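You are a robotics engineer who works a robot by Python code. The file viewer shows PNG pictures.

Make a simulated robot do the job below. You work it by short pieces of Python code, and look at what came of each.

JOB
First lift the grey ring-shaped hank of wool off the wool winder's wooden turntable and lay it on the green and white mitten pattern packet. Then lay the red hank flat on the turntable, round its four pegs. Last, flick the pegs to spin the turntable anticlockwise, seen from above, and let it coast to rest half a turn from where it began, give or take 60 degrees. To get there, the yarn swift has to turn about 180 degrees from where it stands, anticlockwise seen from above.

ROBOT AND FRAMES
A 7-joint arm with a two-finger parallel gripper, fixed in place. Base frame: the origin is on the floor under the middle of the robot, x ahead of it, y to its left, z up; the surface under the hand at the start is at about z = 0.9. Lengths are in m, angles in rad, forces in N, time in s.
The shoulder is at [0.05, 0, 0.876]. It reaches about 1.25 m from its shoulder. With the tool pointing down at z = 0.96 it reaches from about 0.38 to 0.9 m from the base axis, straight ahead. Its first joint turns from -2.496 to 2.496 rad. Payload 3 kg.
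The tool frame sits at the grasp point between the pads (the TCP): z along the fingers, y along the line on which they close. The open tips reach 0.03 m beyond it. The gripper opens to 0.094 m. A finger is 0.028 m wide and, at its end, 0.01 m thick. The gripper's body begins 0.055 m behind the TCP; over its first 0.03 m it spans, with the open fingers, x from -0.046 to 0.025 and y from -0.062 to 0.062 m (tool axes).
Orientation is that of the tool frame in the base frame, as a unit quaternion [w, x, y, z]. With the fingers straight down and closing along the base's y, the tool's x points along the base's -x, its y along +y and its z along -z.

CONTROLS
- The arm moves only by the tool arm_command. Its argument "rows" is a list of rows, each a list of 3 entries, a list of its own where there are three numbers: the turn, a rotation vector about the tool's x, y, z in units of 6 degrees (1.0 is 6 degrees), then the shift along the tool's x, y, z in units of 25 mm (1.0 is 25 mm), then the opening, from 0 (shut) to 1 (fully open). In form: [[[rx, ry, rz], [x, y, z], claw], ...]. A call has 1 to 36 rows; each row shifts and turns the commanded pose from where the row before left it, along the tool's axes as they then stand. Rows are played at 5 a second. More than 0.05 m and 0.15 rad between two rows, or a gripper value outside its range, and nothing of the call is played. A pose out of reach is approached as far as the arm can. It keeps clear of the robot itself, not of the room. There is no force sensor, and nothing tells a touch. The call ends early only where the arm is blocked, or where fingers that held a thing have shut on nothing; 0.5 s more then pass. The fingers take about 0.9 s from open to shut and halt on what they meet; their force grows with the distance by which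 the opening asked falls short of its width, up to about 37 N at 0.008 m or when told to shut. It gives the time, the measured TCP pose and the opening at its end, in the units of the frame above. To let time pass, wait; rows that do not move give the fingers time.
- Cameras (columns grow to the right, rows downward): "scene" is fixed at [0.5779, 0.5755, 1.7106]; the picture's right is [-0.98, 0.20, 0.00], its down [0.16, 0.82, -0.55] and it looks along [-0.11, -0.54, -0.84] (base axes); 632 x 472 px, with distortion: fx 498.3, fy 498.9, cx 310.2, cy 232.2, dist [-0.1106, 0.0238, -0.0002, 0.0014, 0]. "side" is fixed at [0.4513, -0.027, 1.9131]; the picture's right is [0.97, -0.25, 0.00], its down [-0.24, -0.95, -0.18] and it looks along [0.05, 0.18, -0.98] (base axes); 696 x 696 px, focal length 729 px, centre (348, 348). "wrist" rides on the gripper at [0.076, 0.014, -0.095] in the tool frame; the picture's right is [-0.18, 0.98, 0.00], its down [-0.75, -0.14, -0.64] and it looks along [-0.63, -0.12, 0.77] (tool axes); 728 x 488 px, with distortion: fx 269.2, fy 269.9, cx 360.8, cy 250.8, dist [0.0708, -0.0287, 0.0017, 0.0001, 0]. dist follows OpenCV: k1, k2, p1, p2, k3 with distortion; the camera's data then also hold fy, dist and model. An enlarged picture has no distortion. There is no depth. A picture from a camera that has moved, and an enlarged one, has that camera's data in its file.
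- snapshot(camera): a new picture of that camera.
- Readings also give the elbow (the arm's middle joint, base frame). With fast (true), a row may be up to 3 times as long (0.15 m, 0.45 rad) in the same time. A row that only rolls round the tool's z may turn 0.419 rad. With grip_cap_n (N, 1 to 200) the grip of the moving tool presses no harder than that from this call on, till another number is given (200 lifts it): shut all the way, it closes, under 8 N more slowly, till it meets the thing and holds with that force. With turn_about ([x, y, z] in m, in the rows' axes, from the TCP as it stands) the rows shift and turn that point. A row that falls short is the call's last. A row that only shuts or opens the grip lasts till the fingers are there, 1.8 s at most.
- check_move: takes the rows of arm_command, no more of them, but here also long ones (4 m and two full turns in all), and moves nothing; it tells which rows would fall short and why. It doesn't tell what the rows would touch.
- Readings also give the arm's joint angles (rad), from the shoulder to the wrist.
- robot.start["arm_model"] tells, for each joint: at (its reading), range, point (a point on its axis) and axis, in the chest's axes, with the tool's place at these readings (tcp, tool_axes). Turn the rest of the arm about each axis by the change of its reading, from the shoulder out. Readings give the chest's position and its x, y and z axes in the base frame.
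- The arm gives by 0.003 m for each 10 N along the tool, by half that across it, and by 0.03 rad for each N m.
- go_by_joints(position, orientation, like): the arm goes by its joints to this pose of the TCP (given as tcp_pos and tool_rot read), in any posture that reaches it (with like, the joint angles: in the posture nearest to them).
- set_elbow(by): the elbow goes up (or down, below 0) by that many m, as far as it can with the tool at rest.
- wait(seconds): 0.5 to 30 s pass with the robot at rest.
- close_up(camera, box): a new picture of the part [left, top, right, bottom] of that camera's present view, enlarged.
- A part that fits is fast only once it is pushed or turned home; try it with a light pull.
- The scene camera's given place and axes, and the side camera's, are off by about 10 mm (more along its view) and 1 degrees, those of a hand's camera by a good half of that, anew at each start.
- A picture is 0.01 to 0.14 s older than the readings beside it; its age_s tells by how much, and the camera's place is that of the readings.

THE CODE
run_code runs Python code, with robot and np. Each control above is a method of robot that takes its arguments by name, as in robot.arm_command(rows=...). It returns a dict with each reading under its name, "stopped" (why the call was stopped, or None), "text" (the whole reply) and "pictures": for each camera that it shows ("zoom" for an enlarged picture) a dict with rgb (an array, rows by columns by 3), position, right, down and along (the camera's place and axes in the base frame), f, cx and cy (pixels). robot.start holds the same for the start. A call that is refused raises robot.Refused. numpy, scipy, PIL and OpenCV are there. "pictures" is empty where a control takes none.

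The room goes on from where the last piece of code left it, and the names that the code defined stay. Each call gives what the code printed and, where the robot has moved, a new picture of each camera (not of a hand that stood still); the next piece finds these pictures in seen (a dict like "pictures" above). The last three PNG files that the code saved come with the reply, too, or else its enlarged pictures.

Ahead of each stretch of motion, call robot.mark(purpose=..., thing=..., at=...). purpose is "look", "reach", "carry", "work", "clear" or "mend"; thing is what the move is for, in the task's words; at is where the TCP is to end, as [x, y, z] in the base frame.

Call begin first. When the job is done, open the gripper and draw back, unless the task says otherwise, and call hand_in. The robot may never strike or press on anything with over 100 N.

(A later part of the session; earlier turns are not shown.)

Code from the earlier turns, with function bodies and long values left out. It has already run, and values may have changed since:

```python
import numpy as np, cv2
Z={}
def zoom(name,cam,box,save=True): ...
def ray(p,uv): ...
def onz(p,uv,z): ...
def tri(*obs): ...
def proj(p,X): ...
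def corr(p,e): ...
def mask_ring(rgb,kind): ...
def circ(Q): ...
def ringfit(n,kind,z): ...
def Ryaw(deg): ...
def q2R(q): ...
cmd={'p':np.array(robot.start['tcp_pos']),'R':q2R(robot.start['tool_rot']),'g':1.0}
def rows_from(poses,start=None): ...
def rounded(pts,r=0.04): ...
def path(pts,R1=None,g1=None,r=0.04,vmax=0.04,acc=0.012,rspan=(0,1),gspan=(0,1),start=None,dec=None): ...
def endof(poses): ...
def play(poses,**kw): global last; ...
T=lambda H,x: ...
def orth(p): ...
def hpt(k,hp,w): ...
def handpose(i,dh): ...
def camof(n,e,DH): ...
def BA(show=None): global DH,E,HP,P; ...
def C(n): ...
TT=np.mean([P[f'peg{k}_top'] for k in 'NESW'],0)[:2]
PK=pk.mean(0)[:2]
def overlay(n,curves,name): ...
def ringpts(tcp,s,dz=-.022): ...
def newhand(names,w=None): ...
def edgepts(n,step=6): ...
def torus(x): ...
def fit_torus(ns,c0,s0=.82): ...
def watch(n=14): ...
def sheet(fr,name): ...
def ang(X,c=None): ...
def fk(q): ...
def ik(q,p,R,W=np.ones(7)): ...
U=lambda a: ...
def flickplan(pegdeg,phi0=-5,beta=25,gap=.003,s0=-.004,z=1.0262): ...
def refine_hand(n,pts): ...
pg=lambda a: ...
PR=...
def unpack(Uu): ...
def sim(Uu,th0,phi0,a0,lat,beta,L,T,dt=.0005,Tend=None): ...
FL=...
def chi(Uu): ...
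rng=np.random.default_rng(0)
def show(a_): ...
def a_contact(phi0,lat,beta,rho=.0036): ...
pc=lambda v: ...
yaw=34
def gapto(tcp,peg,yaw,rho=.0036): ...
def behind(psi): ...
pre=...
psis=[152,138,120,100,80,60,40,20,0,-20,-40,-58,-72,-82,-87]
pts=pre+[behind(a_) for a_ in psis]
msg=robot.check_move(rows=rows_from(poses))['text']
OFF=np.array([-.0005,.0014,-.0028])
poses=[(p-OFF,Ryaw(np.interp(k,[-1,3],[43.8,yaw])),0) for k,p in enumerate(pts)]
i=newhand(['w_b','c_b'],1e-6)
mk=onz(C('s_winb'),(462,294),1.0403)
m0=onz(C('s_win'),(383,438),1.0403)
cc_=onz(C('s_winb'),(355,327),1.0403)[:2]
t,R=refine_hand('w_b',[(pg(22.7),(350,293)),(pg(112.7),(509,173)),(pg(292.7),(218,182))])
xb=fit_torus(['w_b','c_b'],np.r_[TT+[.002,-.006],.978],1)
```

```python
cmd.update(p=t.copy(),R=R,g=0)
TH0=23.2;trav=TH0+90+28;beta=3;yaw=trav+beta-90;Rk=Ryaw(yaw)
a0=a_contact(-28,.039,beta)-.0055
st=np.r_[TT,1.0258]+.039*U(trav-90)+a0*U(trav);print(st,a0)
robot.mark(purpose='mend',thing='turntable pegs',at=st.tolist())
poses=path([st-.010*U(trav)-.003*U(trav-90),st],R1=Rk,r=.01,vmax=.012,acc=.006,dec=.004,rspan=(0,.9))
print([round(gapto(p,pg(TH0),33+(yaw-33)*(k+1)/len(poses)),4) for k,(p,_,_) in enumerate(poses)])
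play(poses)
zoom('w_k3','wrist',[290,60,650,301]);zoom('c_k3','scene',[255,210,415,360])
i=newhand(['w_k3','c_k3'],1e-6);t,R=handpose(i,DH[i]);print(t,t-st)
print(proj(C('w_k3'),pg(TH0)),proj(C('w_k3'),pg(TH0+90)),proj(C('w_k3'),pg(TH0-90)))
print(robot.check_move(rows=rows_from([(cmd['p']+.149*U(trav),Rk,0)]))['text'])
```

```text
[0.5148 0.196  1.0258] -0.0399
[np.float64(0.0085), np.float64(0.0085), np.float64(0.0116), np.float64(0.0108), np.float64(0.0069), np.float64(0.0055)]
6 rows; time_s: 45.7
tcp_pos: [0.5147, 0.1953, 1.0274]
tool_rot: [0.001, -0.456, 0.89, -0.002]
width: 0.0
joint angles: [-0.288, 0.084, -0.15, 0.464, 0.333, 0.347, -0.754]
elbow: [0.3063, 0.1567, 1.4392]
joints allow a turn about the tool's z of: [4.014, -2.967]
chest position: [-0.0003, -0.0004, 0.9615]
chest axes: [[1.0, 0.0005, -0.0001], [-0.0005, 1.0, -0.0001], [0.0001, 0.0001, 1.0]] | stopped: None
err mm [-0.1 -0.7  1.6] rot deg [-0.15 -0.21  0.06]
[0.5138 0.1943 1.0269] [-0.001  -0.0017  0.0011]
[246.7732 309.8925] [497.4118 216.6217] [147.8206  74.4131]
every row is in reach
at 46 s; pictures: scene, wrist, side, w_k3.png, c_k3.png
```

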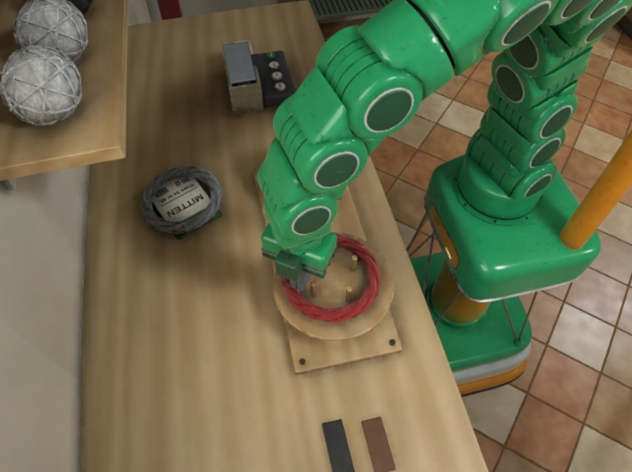

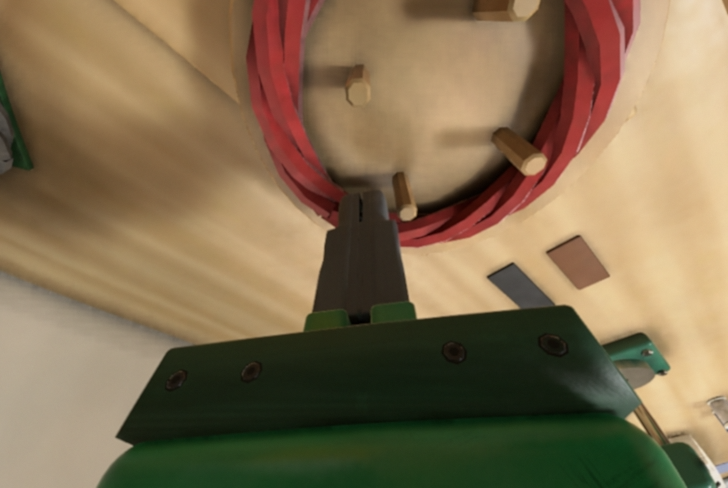

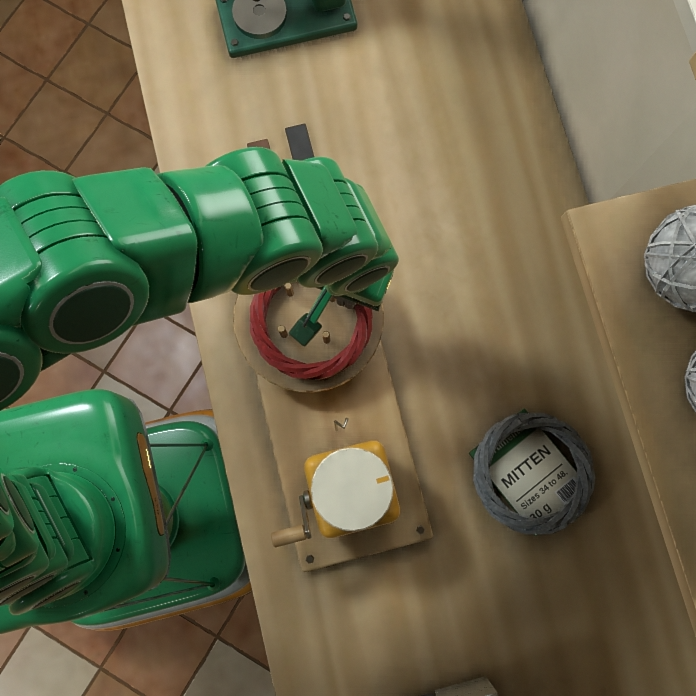

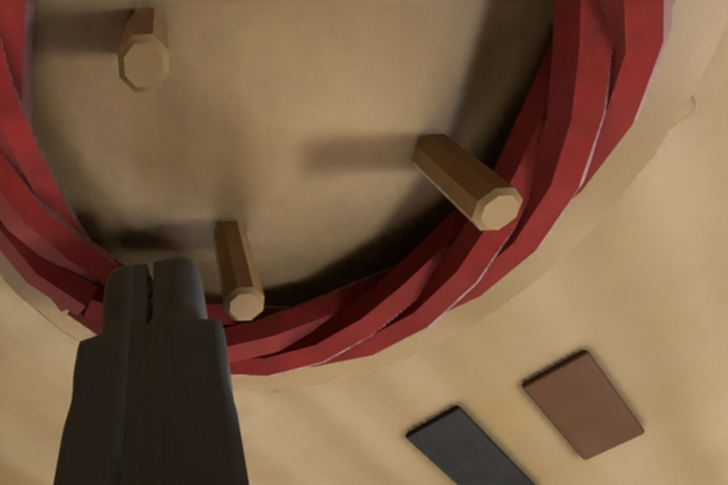

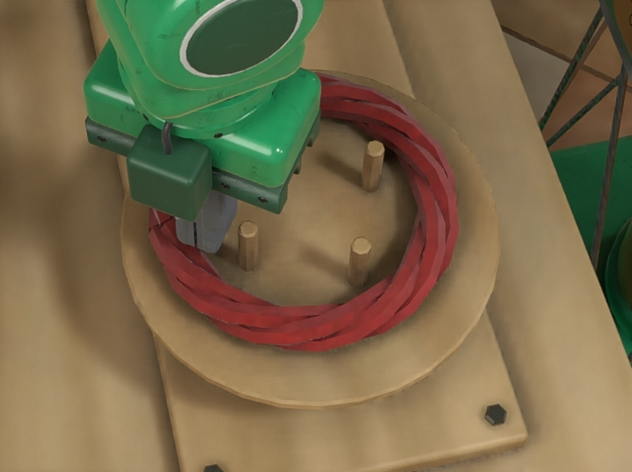

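```python
t,R=refine_hand('w_k3',[(pg(TH0),(244.5,305)),(pg(TH0+90),(499,211)),(pg(TH0-90),(143.5,63))])
la,al=(t[:2]-TT)@U(trav-90)[:2],(t[:2]-TT)@U(trav)[:2]
print(t,'lateral',la,'along',al,'peg in tool',R.inv().apply(pg(TH0)-t))
for dd in(0,-1,-2,1):
    tv=trav+dd;show((TH0,-28-dd,round((t[:2]-TT)@U(tv)[:2]+.001,4),round((t[:2]-TT)@U(tv-90)[:2],4),beta-dd,.149,.2))
```

```text
res [ 0.5  1.3 -0.6 -0.1 -0.2  0.6  0.1  0.2  0.  -0.9 -0.   0.7]
[0.5146 0.1963 1.026 ] lateral 0.03910474379056443 along -0.03960160076648683 peg in tool [0.0026 0.0211 0.0207]
(23.2, -28, np.float64(-0.0386), np.float64(0.0391), 3, 0.149, 0.2) end [144 159 176] push [67 75 87] coast [40 60 78] F [14 33 72]
(23.2, -27, np.float64(-0.0379), np.float64(0.0398), 4, 0.149, 0.2) end [142 155 171] push [65 73 84] coast [41 59 76] F [14 32 66]
(23.2, -26, np.float64(-0.0372), np.float64(0.0405), 5, 0.149, 0.2) end [139 152 167] push [63 71 82] coast [41 58 74] F [14 31 64]
(23.2, -29, np.float64(-0.0393), np.float64(0.0384), 2, 0.149, 0.2) end [145 162 181] push [69 78 90] coast [38 61 82] F [15 34 82]
at 46 s; pictures: none, as the robot has not moved
```

```python
poses=[(cmd['p']+.149*U(trav)+[0,0,.002],Rk,0)]
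robot.mark(purpose='work',thing='turntable pegs',at=poses[-1][0].tolist())
last=robot.arm_command(rows=rows_from(poses),fast=True)
fr=watch(4)
cmd.update(endof(poses));print(last['text'],last['stopped'],cmd['p'])
print([p['age_s'] for a_,b_,p in fr])
zoom('c_f4','scene',[235,115,415,360]);zoom('s_f4','side',[215,225,405,415]);zoom('s_win4','side',[250,395,450,595]);
```

```text
time_s: 46.5
tcp_pos: [0.5065, 0.206, 1.0263]
tool_rot: [0.004, -0.456, 0.89, -0.005]
width: 0.0
joint angles: [-0.312, 0.08, -0.157, 0.469, 0.347, 0.344, -0.738]
elbow: [0.2945, 0.1663, 1.4396]
joints allow a turn about the tool's z of: [4.014, -2.967]
chest position: [-0.0003, -0.0004, 0.9615]
chest axes: [[1.0, 0.0005, -0.0001], [-0.0005, 1.0, -0.0001], [0.0001, 0.0001, 1.0]]
stopped in row 1: the arm was blocked; the commanded pose is now the measured one stopped in row 1: the arm was blocked; the commanded pose is now the measured one [0.3987 0.2894 1.0278]
[0.052, 0.052, 0.052, 0.052]
at 46 s; pictures: scene, wrist, side, c_f4.png, s_f4.png, s_win4.png
```

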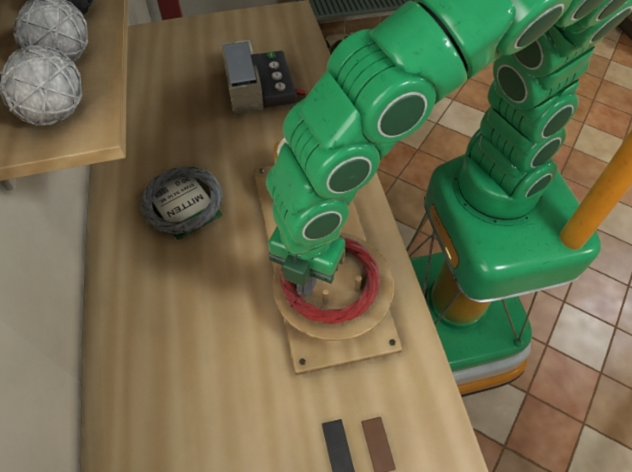

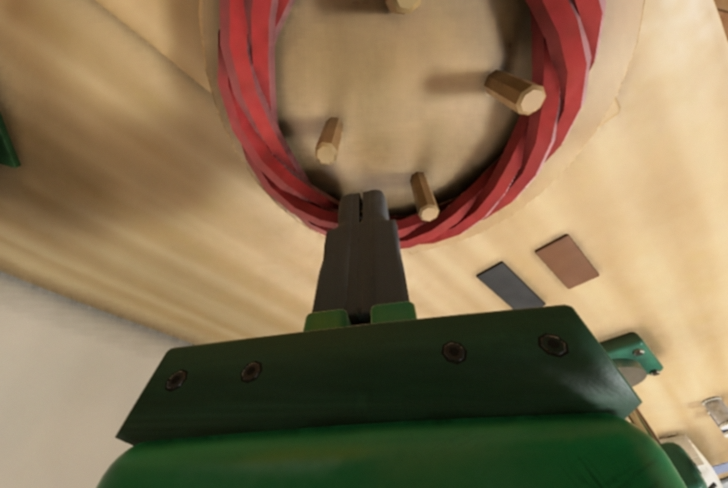

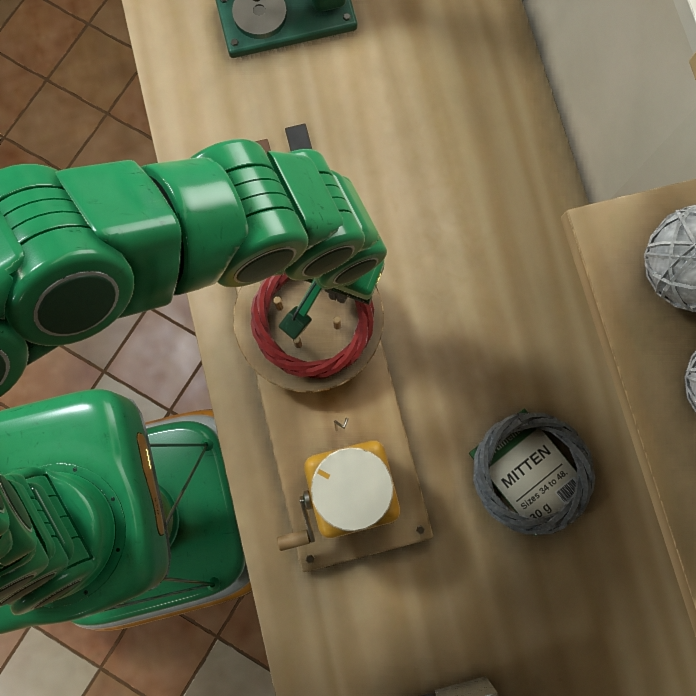

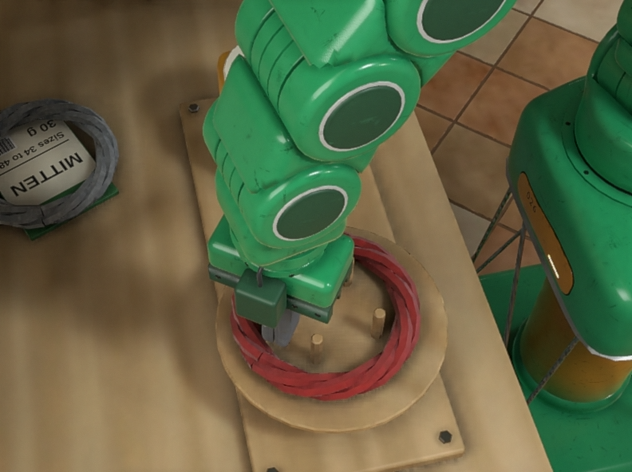

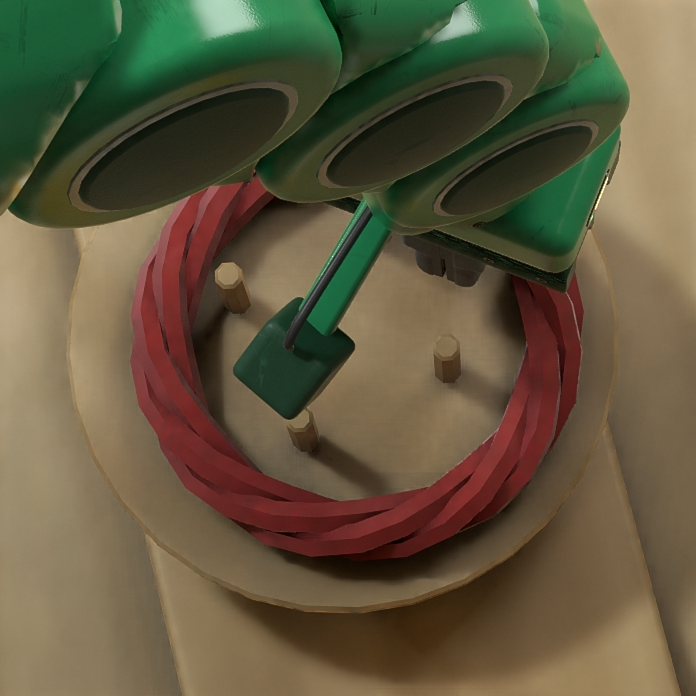

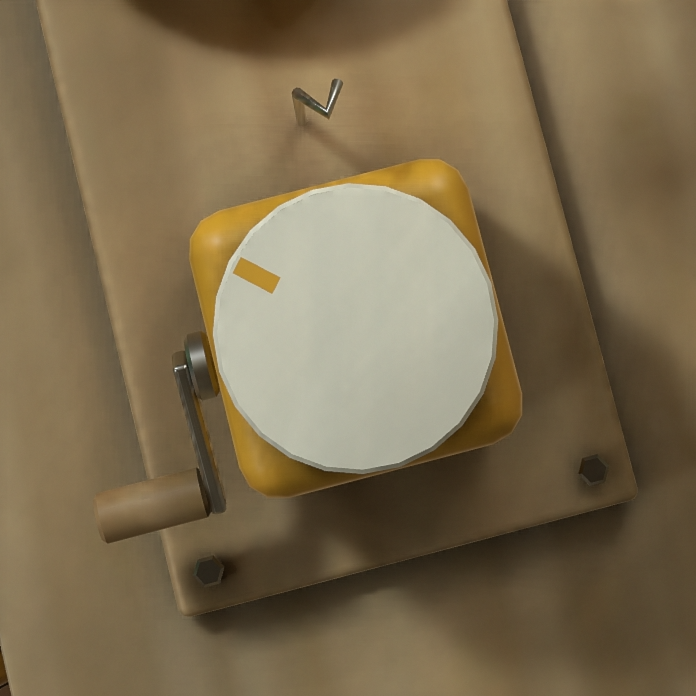

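```python
mk=onz(C('s_win4'),(257,275),1.0403);TH0=((ang(mk,cc_)[0]-ang(m0,cc_)[0])%360)/4;print('mark/4',TH0,[ang(onz(C('s_f4'),uv,1.005)) for uv in[(229,273),(447,346)]])
zoom('w_k4','wrist',[290,60,650,301]);i=newhand(['w_k4'],1e-6)
print(proj(C('w_k4'),pg(TH0)),proj(C('w_k4'),pg(TH0+90)),proj(C('w_k4'),pg(TH0-90)))
PR['mu']=(.9,2.2,0)
Uu=rng.random((30000,len(PR)));ch=chi(Uu);bt=0;Np=2000
for b2 in [.02,.04,.08,.15,.25,.4,.6,.8,1]:
    w=np.exp(-.5*(b2-bt)*(ch-ch.min()));ix=rng.choice(len(ch),Np,p=w/w.sum());Uu,ch,bt=Uu[ix],ch[ix],b2
    for it in range(5):
        V=Uu+(Uu[rng.permutation(Np)]-Uu[rng.permutation(Np)])*rng.uniform(.1,.6,(Np,1))*(rng.random(Uu.shape)<.5);V=1-np.abs(1-np.abs(V))
        c2=chi(V);ok=np.log(rng.random(Np))<-.5*bt*(c2-ch);Uu[ok]=V[ok];ch[ok]=c2[ok]
print(np.percentile(ch,[5,50,95]),{k:np.percentile(v,[5,50,95]) for k,v in unpack(Uu).items() if k in('G','mu','F','b')})
for f in FL[1:]:show(f[0])
show((23.2,-28,-.0386,.0391,3,.149,.2))
for ph,lat,be in[(6,.0446,12),(0,.0446,12),(3,.043,16),(0,.043,16),(0,.0415,20),(0,.040,25),(0,.038,30)]:
    for g_ in(.012,.021,.03):show((round(TH0),ph,round(float(a_contact(ph,lat,be)-g_),4),lat,be,.149,.2))
```

```text
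mark/4 57.025 [(146.4, 0.04), (327.2, 0.0402)]
[291.9223 308.8996] [492.5706  89.1332] [ 83.588  189.1219]
[ 2.0981  6.1123 13.0123] {'mu': array([1.0106, 1.6258, 2.1554]), 'F': array([21.2973, 45.9527, 73.0692]), 'b': array([0.2557, 1.9051, 5.6664]), 'G': array([0.3678, 0.6139, 0.8191])}
(35, -5, -0.0237, 0.042, 25, 0.14, 0.2) end [122 129 136] push [47 53 64] coast [29 41 51] F [17 34 79]
(127.8, 6, -0.0319, 0.0446, 12, 0.148, 0.2) end [234 241 249] push [28 37 53] coast [59 77 89] F [ 37  73 136]
(23.2, -28, -0.0386, 0.0391, 3, 0.149, 0.2) end [131 152 170] push [69 79 96] coast [21 48 75] F [ 20  81 129]
(57, 6, -0.0229, 0.0446, 12, 0.149, 0.2) end [127 135 147] push [30 37 52] coast [28 40 55] F [ 29  58 108]
(57, 6, -0.0319, 0.0446, 12, 0.149, 0.2) end [129 138 151] push [27 35 52] coast [30 46 61] F [ 37  70 136]
(57, 6, -0.0409, 0.0446, 12, 0.149, 0.2) end [130 141 154] push [24 34 53] coast [31 50 66] F [ 41  79 153]
(57, 0, -0.0271, 0.0446, 12, 0.149, 0.2) end [131 141 153] push [34 42 58] coast [28 41 57] F [ 29  57 109]
(57, 0, -0.0362, 0.0446, 12, 0.149, 0.2) end [133 144 159] push [31 40 58] coast [30 46 64] F [ 37  70 137]
(57, 0, -0.0451, 0.0446, 12, 0.149, 0.2) end [134 147 163] push [28 38 58] coast [31 51 70] F [ 41  78 153]
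(57, 3, -0.0255, 0.043, 16, 0.149, 0.2) end [131 141 153] push [36 43 58] coast [26 40 56] F [ 32  60 112]
(57, 3, -0.0345, 0.043, 16, 0.149, 0.2) end [133 144 158] push [33 41 58] coast [27 45 64] F [ 40  73 137]
(57, 3, -0.0435, 0.043, 16, 0.149, 0.2) end [134 146 162] push [31 40 59] coast [28 49 69] F [ 46  82 155]
(57, 0, -0.0275, 0.043, 16, 0.149, 0.2) end [134 143 156] push [38 46 61] coast [26 40 56] F [ 32  59 111]
(57, 0, -0.0365, 0.043, 16, 0.149, 0.2) end [136 147 162] push [35 44 61] coast [27 45 64] F [ 40  72 136]
(57, 0, -0.0455, 0.043, 16, 0.149, 0.2) end [136 149 166] push [33 42 62] coast [28 49 71] F [ 45  81 155]
(57, 0, -0.0283, 0.0415, 20, 0.149, 0.2) end [136 145 158] push [41 49 63] coast [24 39 55] F [ 32  61 114]
(57, 0, -0.0373, 0.0415, 20, 0.149, 0.2) end [137 148 163] push [39 47 64] coast [26 43 63] F [ 41  76 137]
(57, 0, -0.0462, 0.0415, 20, 0.149, 0.2) end [138 150 168] push [36 46 64] coast [26 47 70] F [ 46  85 153]
(57, 0, -0.0294, 0.04, 25, 0.149, 0.2) end [136 146 158] push [44 51 65] coast [22 37 53] F [ 31  63 113]
(57, 0, -0.0384, 0.04, 25, 0.149, 0.2) end [137 148 163] push [42 50 65] coast [24 40 60] F [ 39  80 138]
(57, 0, -0.0474, 0.04, 25, 0.149, 0.2) end [138 150 167] push [40 49 66] coast [24 44 66] F [ 44  91 154]
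(57, 0, -0.0312, 0.038, 30, 0.149, 0.2) end [138 147 159] push [48 55 68] coast [20 35 50] F [ 30  64 112]
(57, 0, -0.0402, 0.038, 30, 0.149, 0.2) end [138 149 163] push [46 54 68] coast [21 37 56] F [ 37  81 138]
(57, 0, -0.0492, 0.038, 30, 0.149, 0.2) end [138 150 165] push [44 52 68] coast [21 39 61] F [ 41  94 155]
at 46 s; pictures: w_k4.png
```

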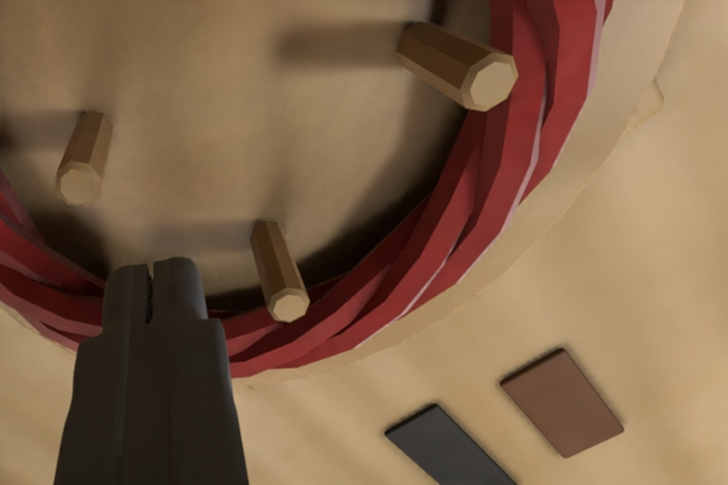

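```python
t,R=refine_hand('w_k4',[(pg(TH0),(289,307)),(pg(TH0+90),(492,84)),(pg(TH0-90),(79,187))]);print(t)
cmd.update(p=t.copy(),R=R,g=0)
trav=TH0+90-3;beta=12;yaw=trav+beta-90;Rk=Ryaw(yaw)
st=np.r_[TT,1.0252]+.0446*U(trav-90)-.034*U(trav);print(st)
robot.mark(purpose='mend',thing='turntable pegs',at=st.tolist())
play(path([st],R1=Rk,vmax=.005,acc=.005))
zoom('w_k5','wrist',[290,60,650,301])
i=newhand(['w_k5'],1e-6);t,R=handpose(i,DH[i]);print(t,t-st)
print(proj(C('w_k5'),pg(TH0)),proj(C('w_k5'),pg(TH0+90)),proj(C('w_k5'),pg(TH0-90)))
print(robot.check_move(rows=rows_from([(cmd['p']+.148*U(trav),Rk,0)]))['text'])
```

```text
res [ 0.1  0.8 -0.5  0.2 -0.  -0.4  0.7  0.3 -0.3  0.5 -0.1 -0.7]
[0.5065 0.2058 1.0261]
[0.513  0.2067 1.0252]
3 rows; time_s: 47.4
tcp_pos: [0.5131, 0.2066, 1.0271]
tool_rot: [0.001, -0.545, 0.839, 0.001]
width: 0.0
joint angles: [-0.33, 0.087, -0.117, 0.463, 0.265, 0.346, -0.899]
elbow: [0.3108, 0.1552, 1.4372]
joints allow a turn about the tool's z of: [4.363, -2.793]
chest position: [-0.0003, -0.0004, 0.9615]
chest axes: [[1.0, 0.0005, -0.0001], [-0.0005, 1.0, -0.0001], [0.0001, 0.0001, 1.0]] | stopped: None
err mm [ 0.1 -0.1  1.9] rot deg [ 0.16 -0.03 -0.01]
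[0.5128 0.206  1.0266] [-0.0002 -0.0007  0.0014]
[309.1035 314.8698] [543.9945 137.7607] [137.6835 153.0858]
every row is in reach
at 47 s; pictures: scene, wrist, side, w_k5.png
```

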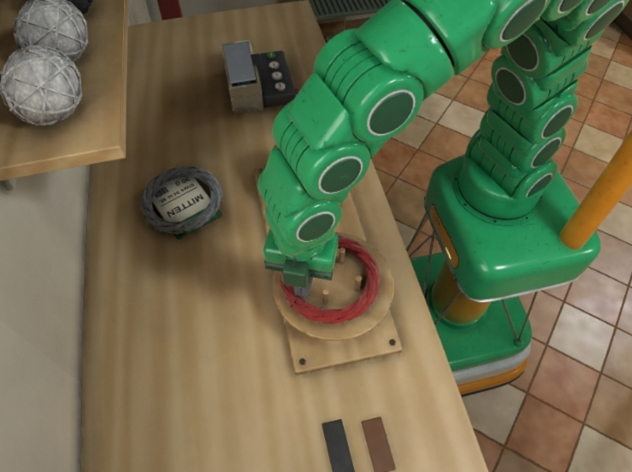

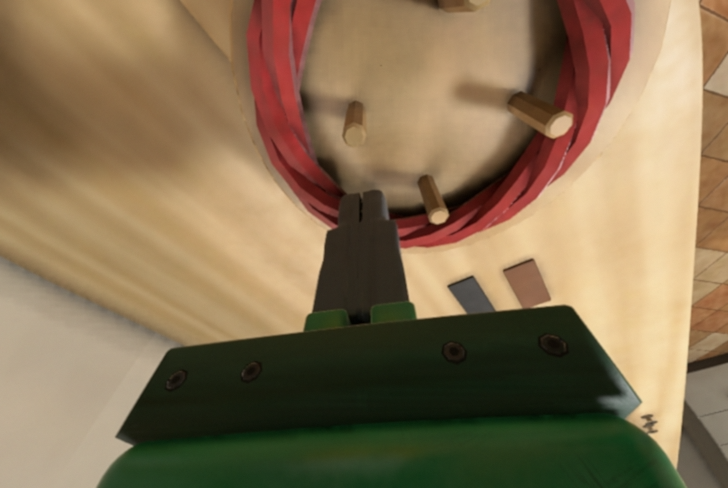

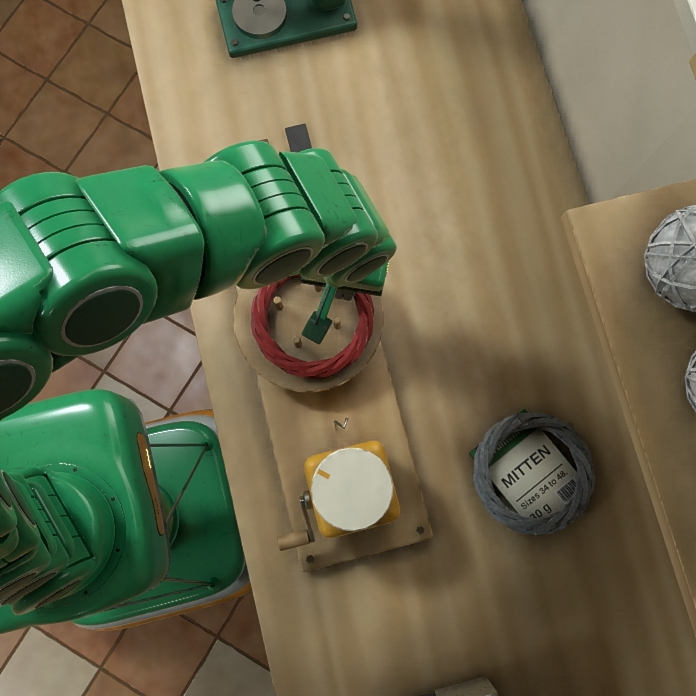

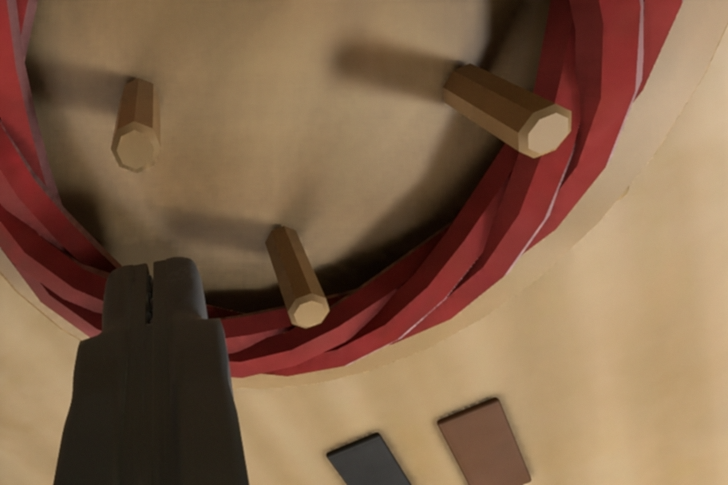

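```python
t,R=refine_hand('w_k5',[(pg(TH0),(309,312)),(pg(TH0+90),(547,134)),(pg(TH0-90),(135,149))])
print(t,'lateral',(t[:2]-TT)@U(trav-90)[:2],'along',(t[:2]-TT)@U(trav)[:2])
poses=[(cmd['p']+.148*U(trav)+[0,0,.002],Rk,0)]
robot.mark(purpose='work',thing='turntable pegs',at=poses[-1][0].tolist())
last=robot.arm_command(rows=rows_from(poses),fast=True)
fr=watch(4)
cmd.update(endof(poses));print(last['text'],last['stopped'],cmd['p'])
print([p['age_s'] for a_,b_,p in fr])
zoom('c_f5','scene',[235,115,415,360]);zoom('s_f5','side',[215,225,405,415]);zoom('s_win5','side',[250,395,450,595]);
```

```text
res [ 0.2  0.7 -0.5  0.1 -0.3  0.1 -0.1  0.9 -0.4 -0.6  0.5 -0.1]
[0.5131 0.2071 1.0259] lateral 0.04498238382622612 along -0.03385792351828164
time_s: 48.3
tcp_pos: [0.3959, 0.2912, 1.0335]
tool_rot: [0.003, -0.546, 0.838, -0.001]
width: 0.0
joint angles: [-0.599, 0.042, -0.171, 0.508, 0.403, 0.337, -0.731]
elbow: [0.2021, 0.2047, 1.4462]
joints allow a turn about the tool's z of: [1.222, -3.142]
chest position: [-0.0003, -0.0004, 0.9615]
chest axes: [[1.0, 0.0005, -0.0001], [-0.0005, 1.0, 0.0], [0.0001, 0.0, 1.0]] None [0.3932 0.2937 1.0272]
[0.091, 0.091, 0.091, 0.091]
at 48 s; pictures: scene, wrist, side, c_f5.png, s_f5.png, s_win5.png
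```

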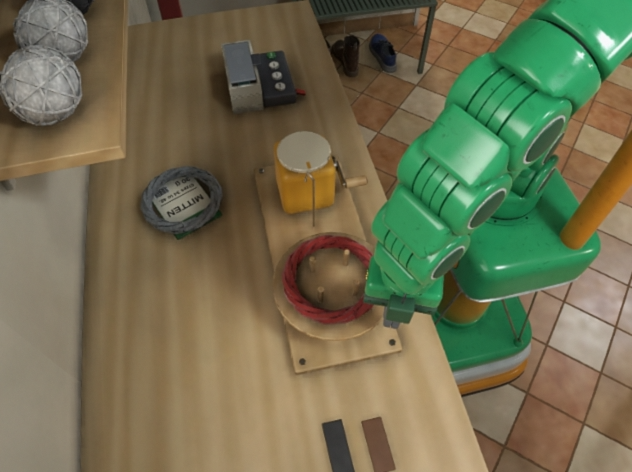

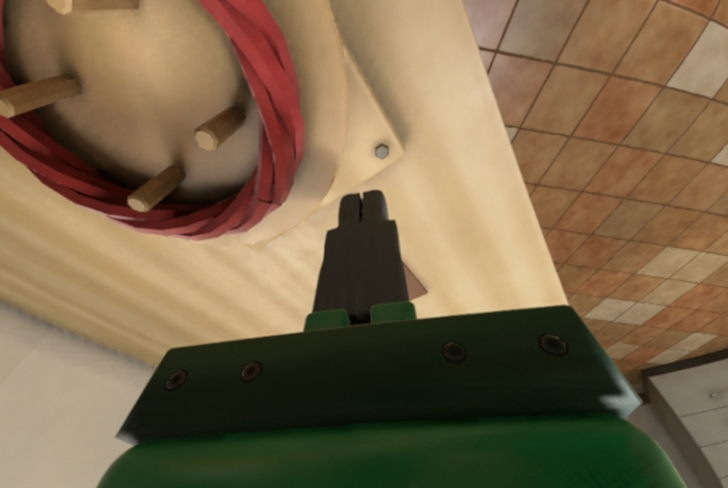

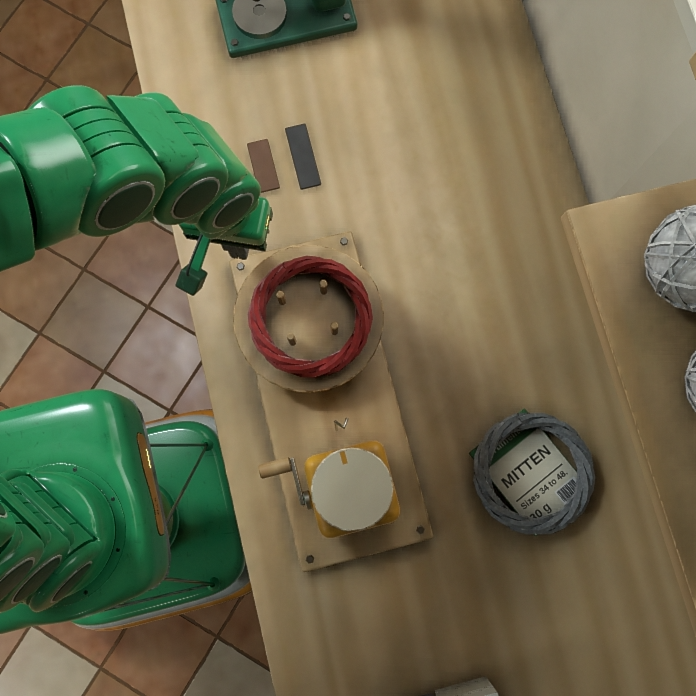

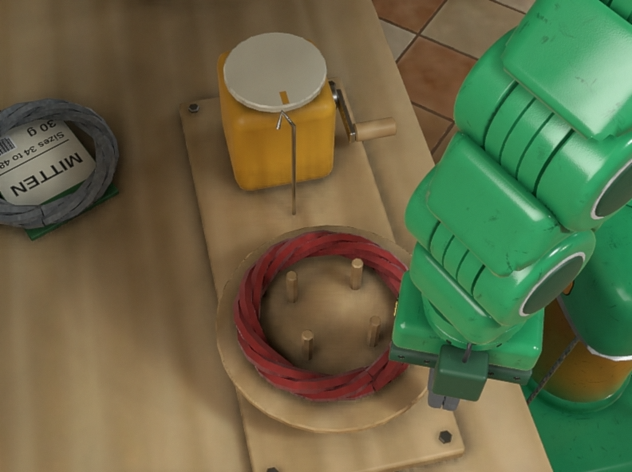

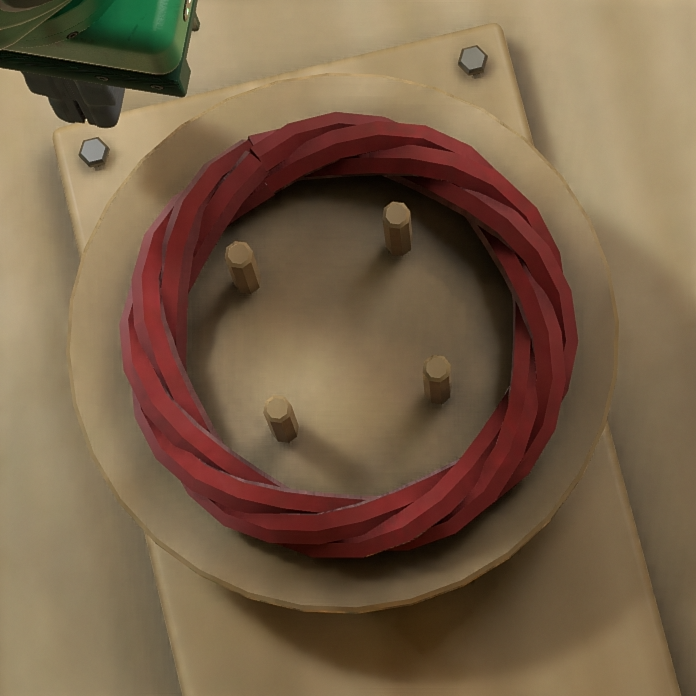

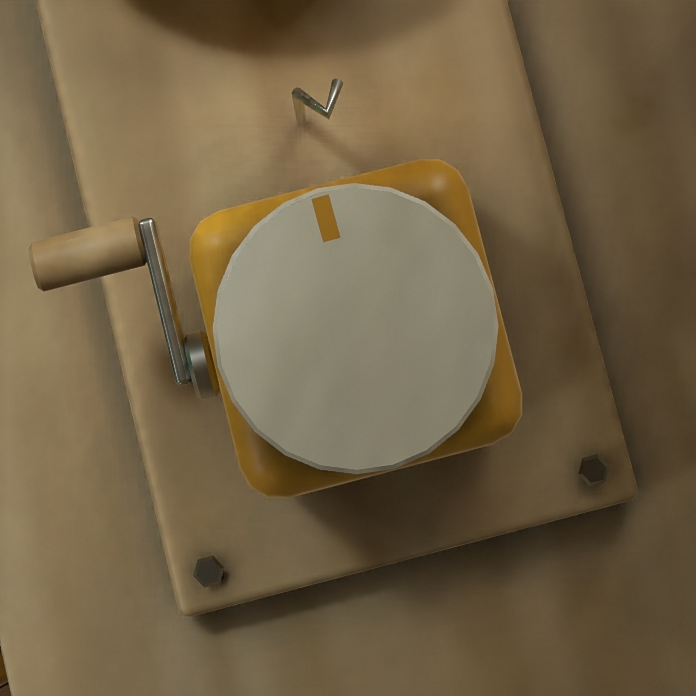

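```python
def markangle(n):
    a=Z[n]['rgb'].astype(float);yy,xx=np.mgrid[:696,:696]
    m=(np.hypot(xx-355,yy-327)<138)&(a[...,0]>1.5*a[...,2]);uv=(xx[m].mean(),yy[m].mean())
    d=onz(C(n),uv,1.0403)[:2]-cc_;return np.degrees(np.arctan2(d[1],d[0]))
up=cmd['p']+[.01,.025,.11]
robot.mark(purpose='clear',thing='turntable',at=up.tolist())
play(path([up],g1=1,vmax=.035,acc=.012,gspan=(.1,.8)))
zoom('s_win7','side',[250,395,450,595],False)
print('turn by spool mark (mod 90):',[round(((markangle(n)-markangle('s_win'))%360)/4,2) for n in('s_win5','s_win7')])
zoom('s_end','side',[215,225,405,415]);zoom('c_end','scene',[255,210,415,360],False);zoom('s_pkend','side',[455,395,605,545]);zoom('c_pkend','scene',[130,160,245,250])
print('pegs',[ang(onz(C('s_end'),uv,1.005)) for uv in[(397,213),(238,254),(277,409),(437,367)]])
print('red',ringfit('s_end','red',.978),TT);print('grey',ringfit('s_pkend','grey',.917),PK)
```

```text
7 rows; time_s: 50.0
tcp_pos: [0.4039, 0.3172, 1.1375]
tool_rot: [0.001, -0.545, 0.838, -0.001]
width: 0.094
joint angles: [-0.522, 0.031, -0.202, 0.419, 0.412, 0.459, -0.674]
elbow: [0.1796, 0.203, 1.4858]
joints allow a turn about the tool's z of: [1.396, -3.142]
chest position: [-0.0003, -0.0003, 0.9615]
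chest axes: [[1.0, 0.0005, 0.0], [-0.0005, 1.0, -0.0001], [0.0, 0.0001, 1.0]] | stopped: None
err mm [ 0.7 -1.5  0.3] rot deg [-0.03 -0.16  0.05]
turn by spool mark (mod 90): [np.float64(45.23), np.float64(45.23)]
pegs [(45.2, 0.0405), (135.7, 0.0401), (225.5, 0.0406), (315.5, 0.0402)]
red [(array([0.4616, 0.1887]), np.float64(0.0802), np.float64(0.0011)), (array([0.4618, 0.1884]), np.float64(0.06), np.float64(0.0013))] [0.4593 0.1906]
grey [(array([ 0.7014, -0.0783]), np.float64(0.0717), np.float64(0.0097)), (array([ 0.7126, -0.1509]), np.float64(0.0061), np.float64(0.0022))] [ 0.6972 -0.0758]
at 50 s; pictures: scene, wrist, side, s_end.png, s_pkend.png, c_pkend.png
```

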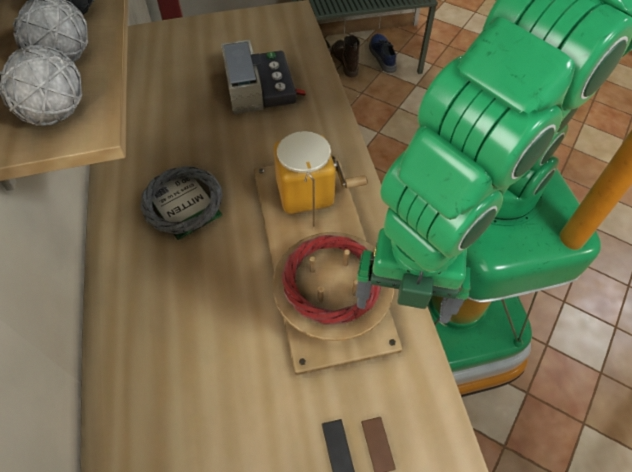

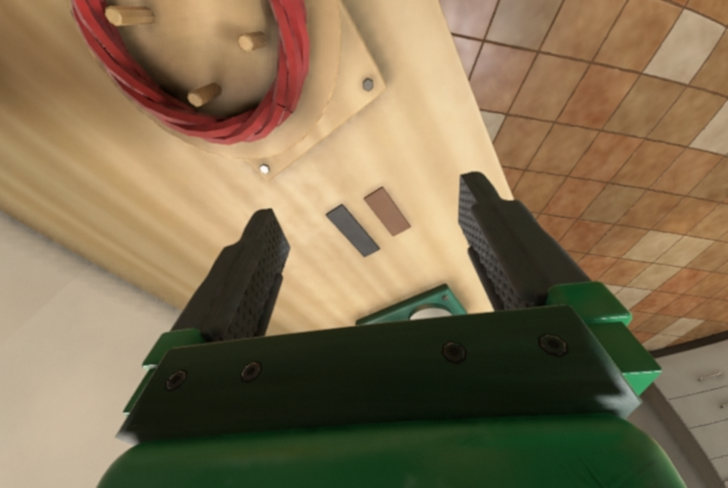

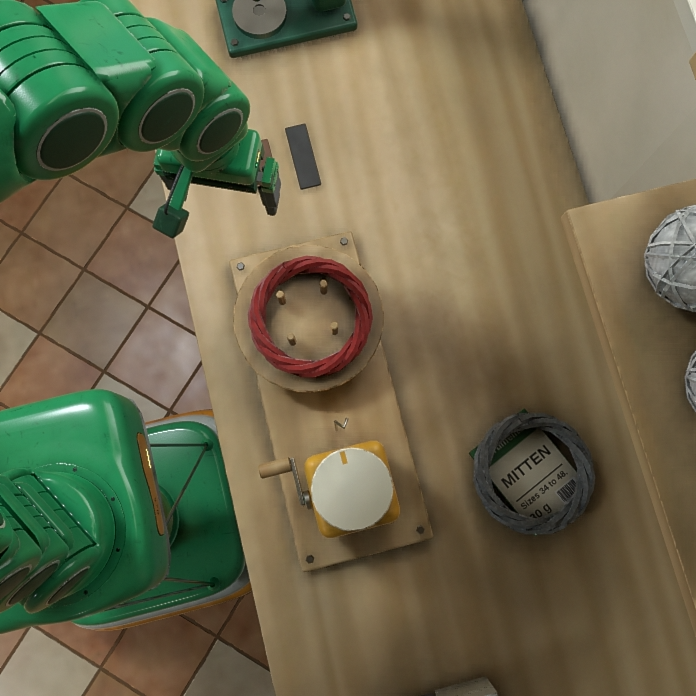

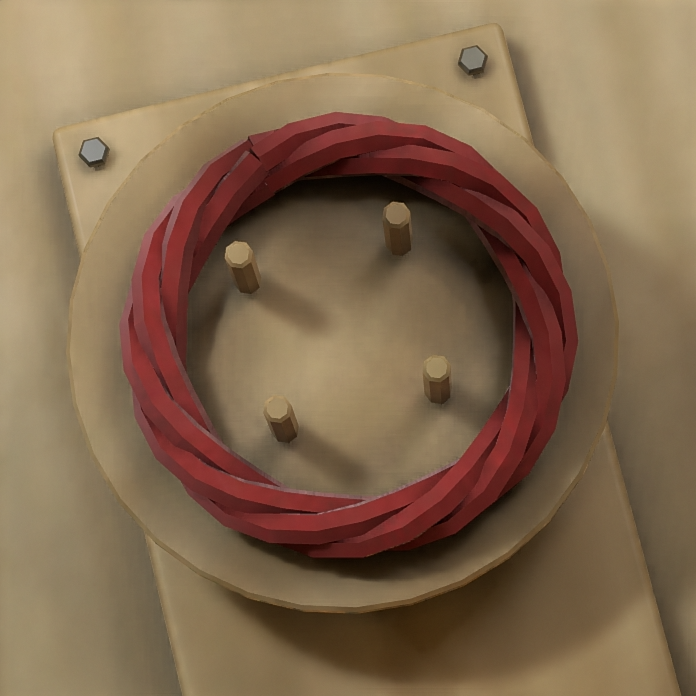

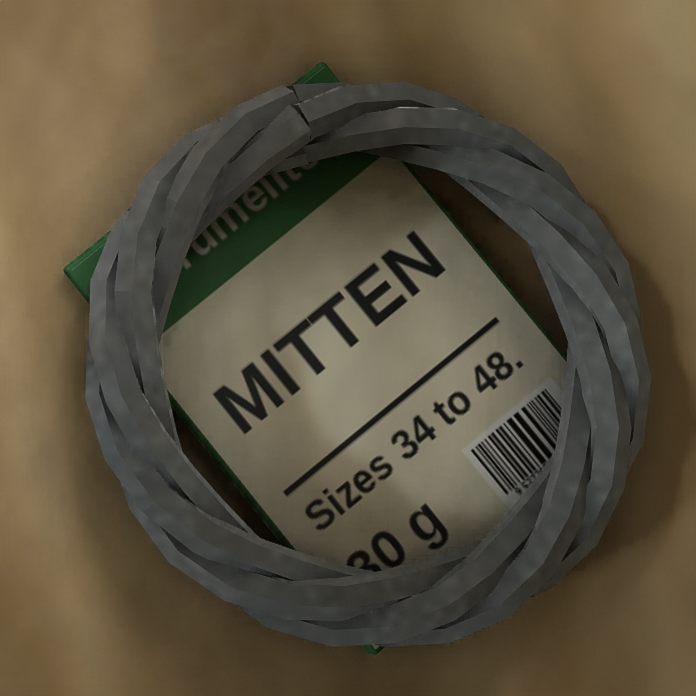

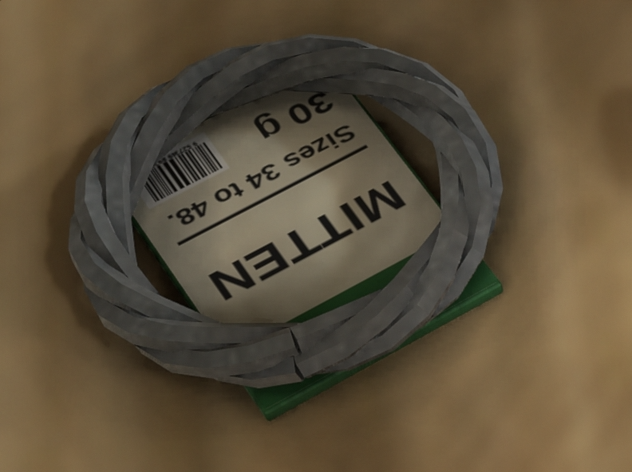

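Request:
hand_in()

```text
Handed in.
```

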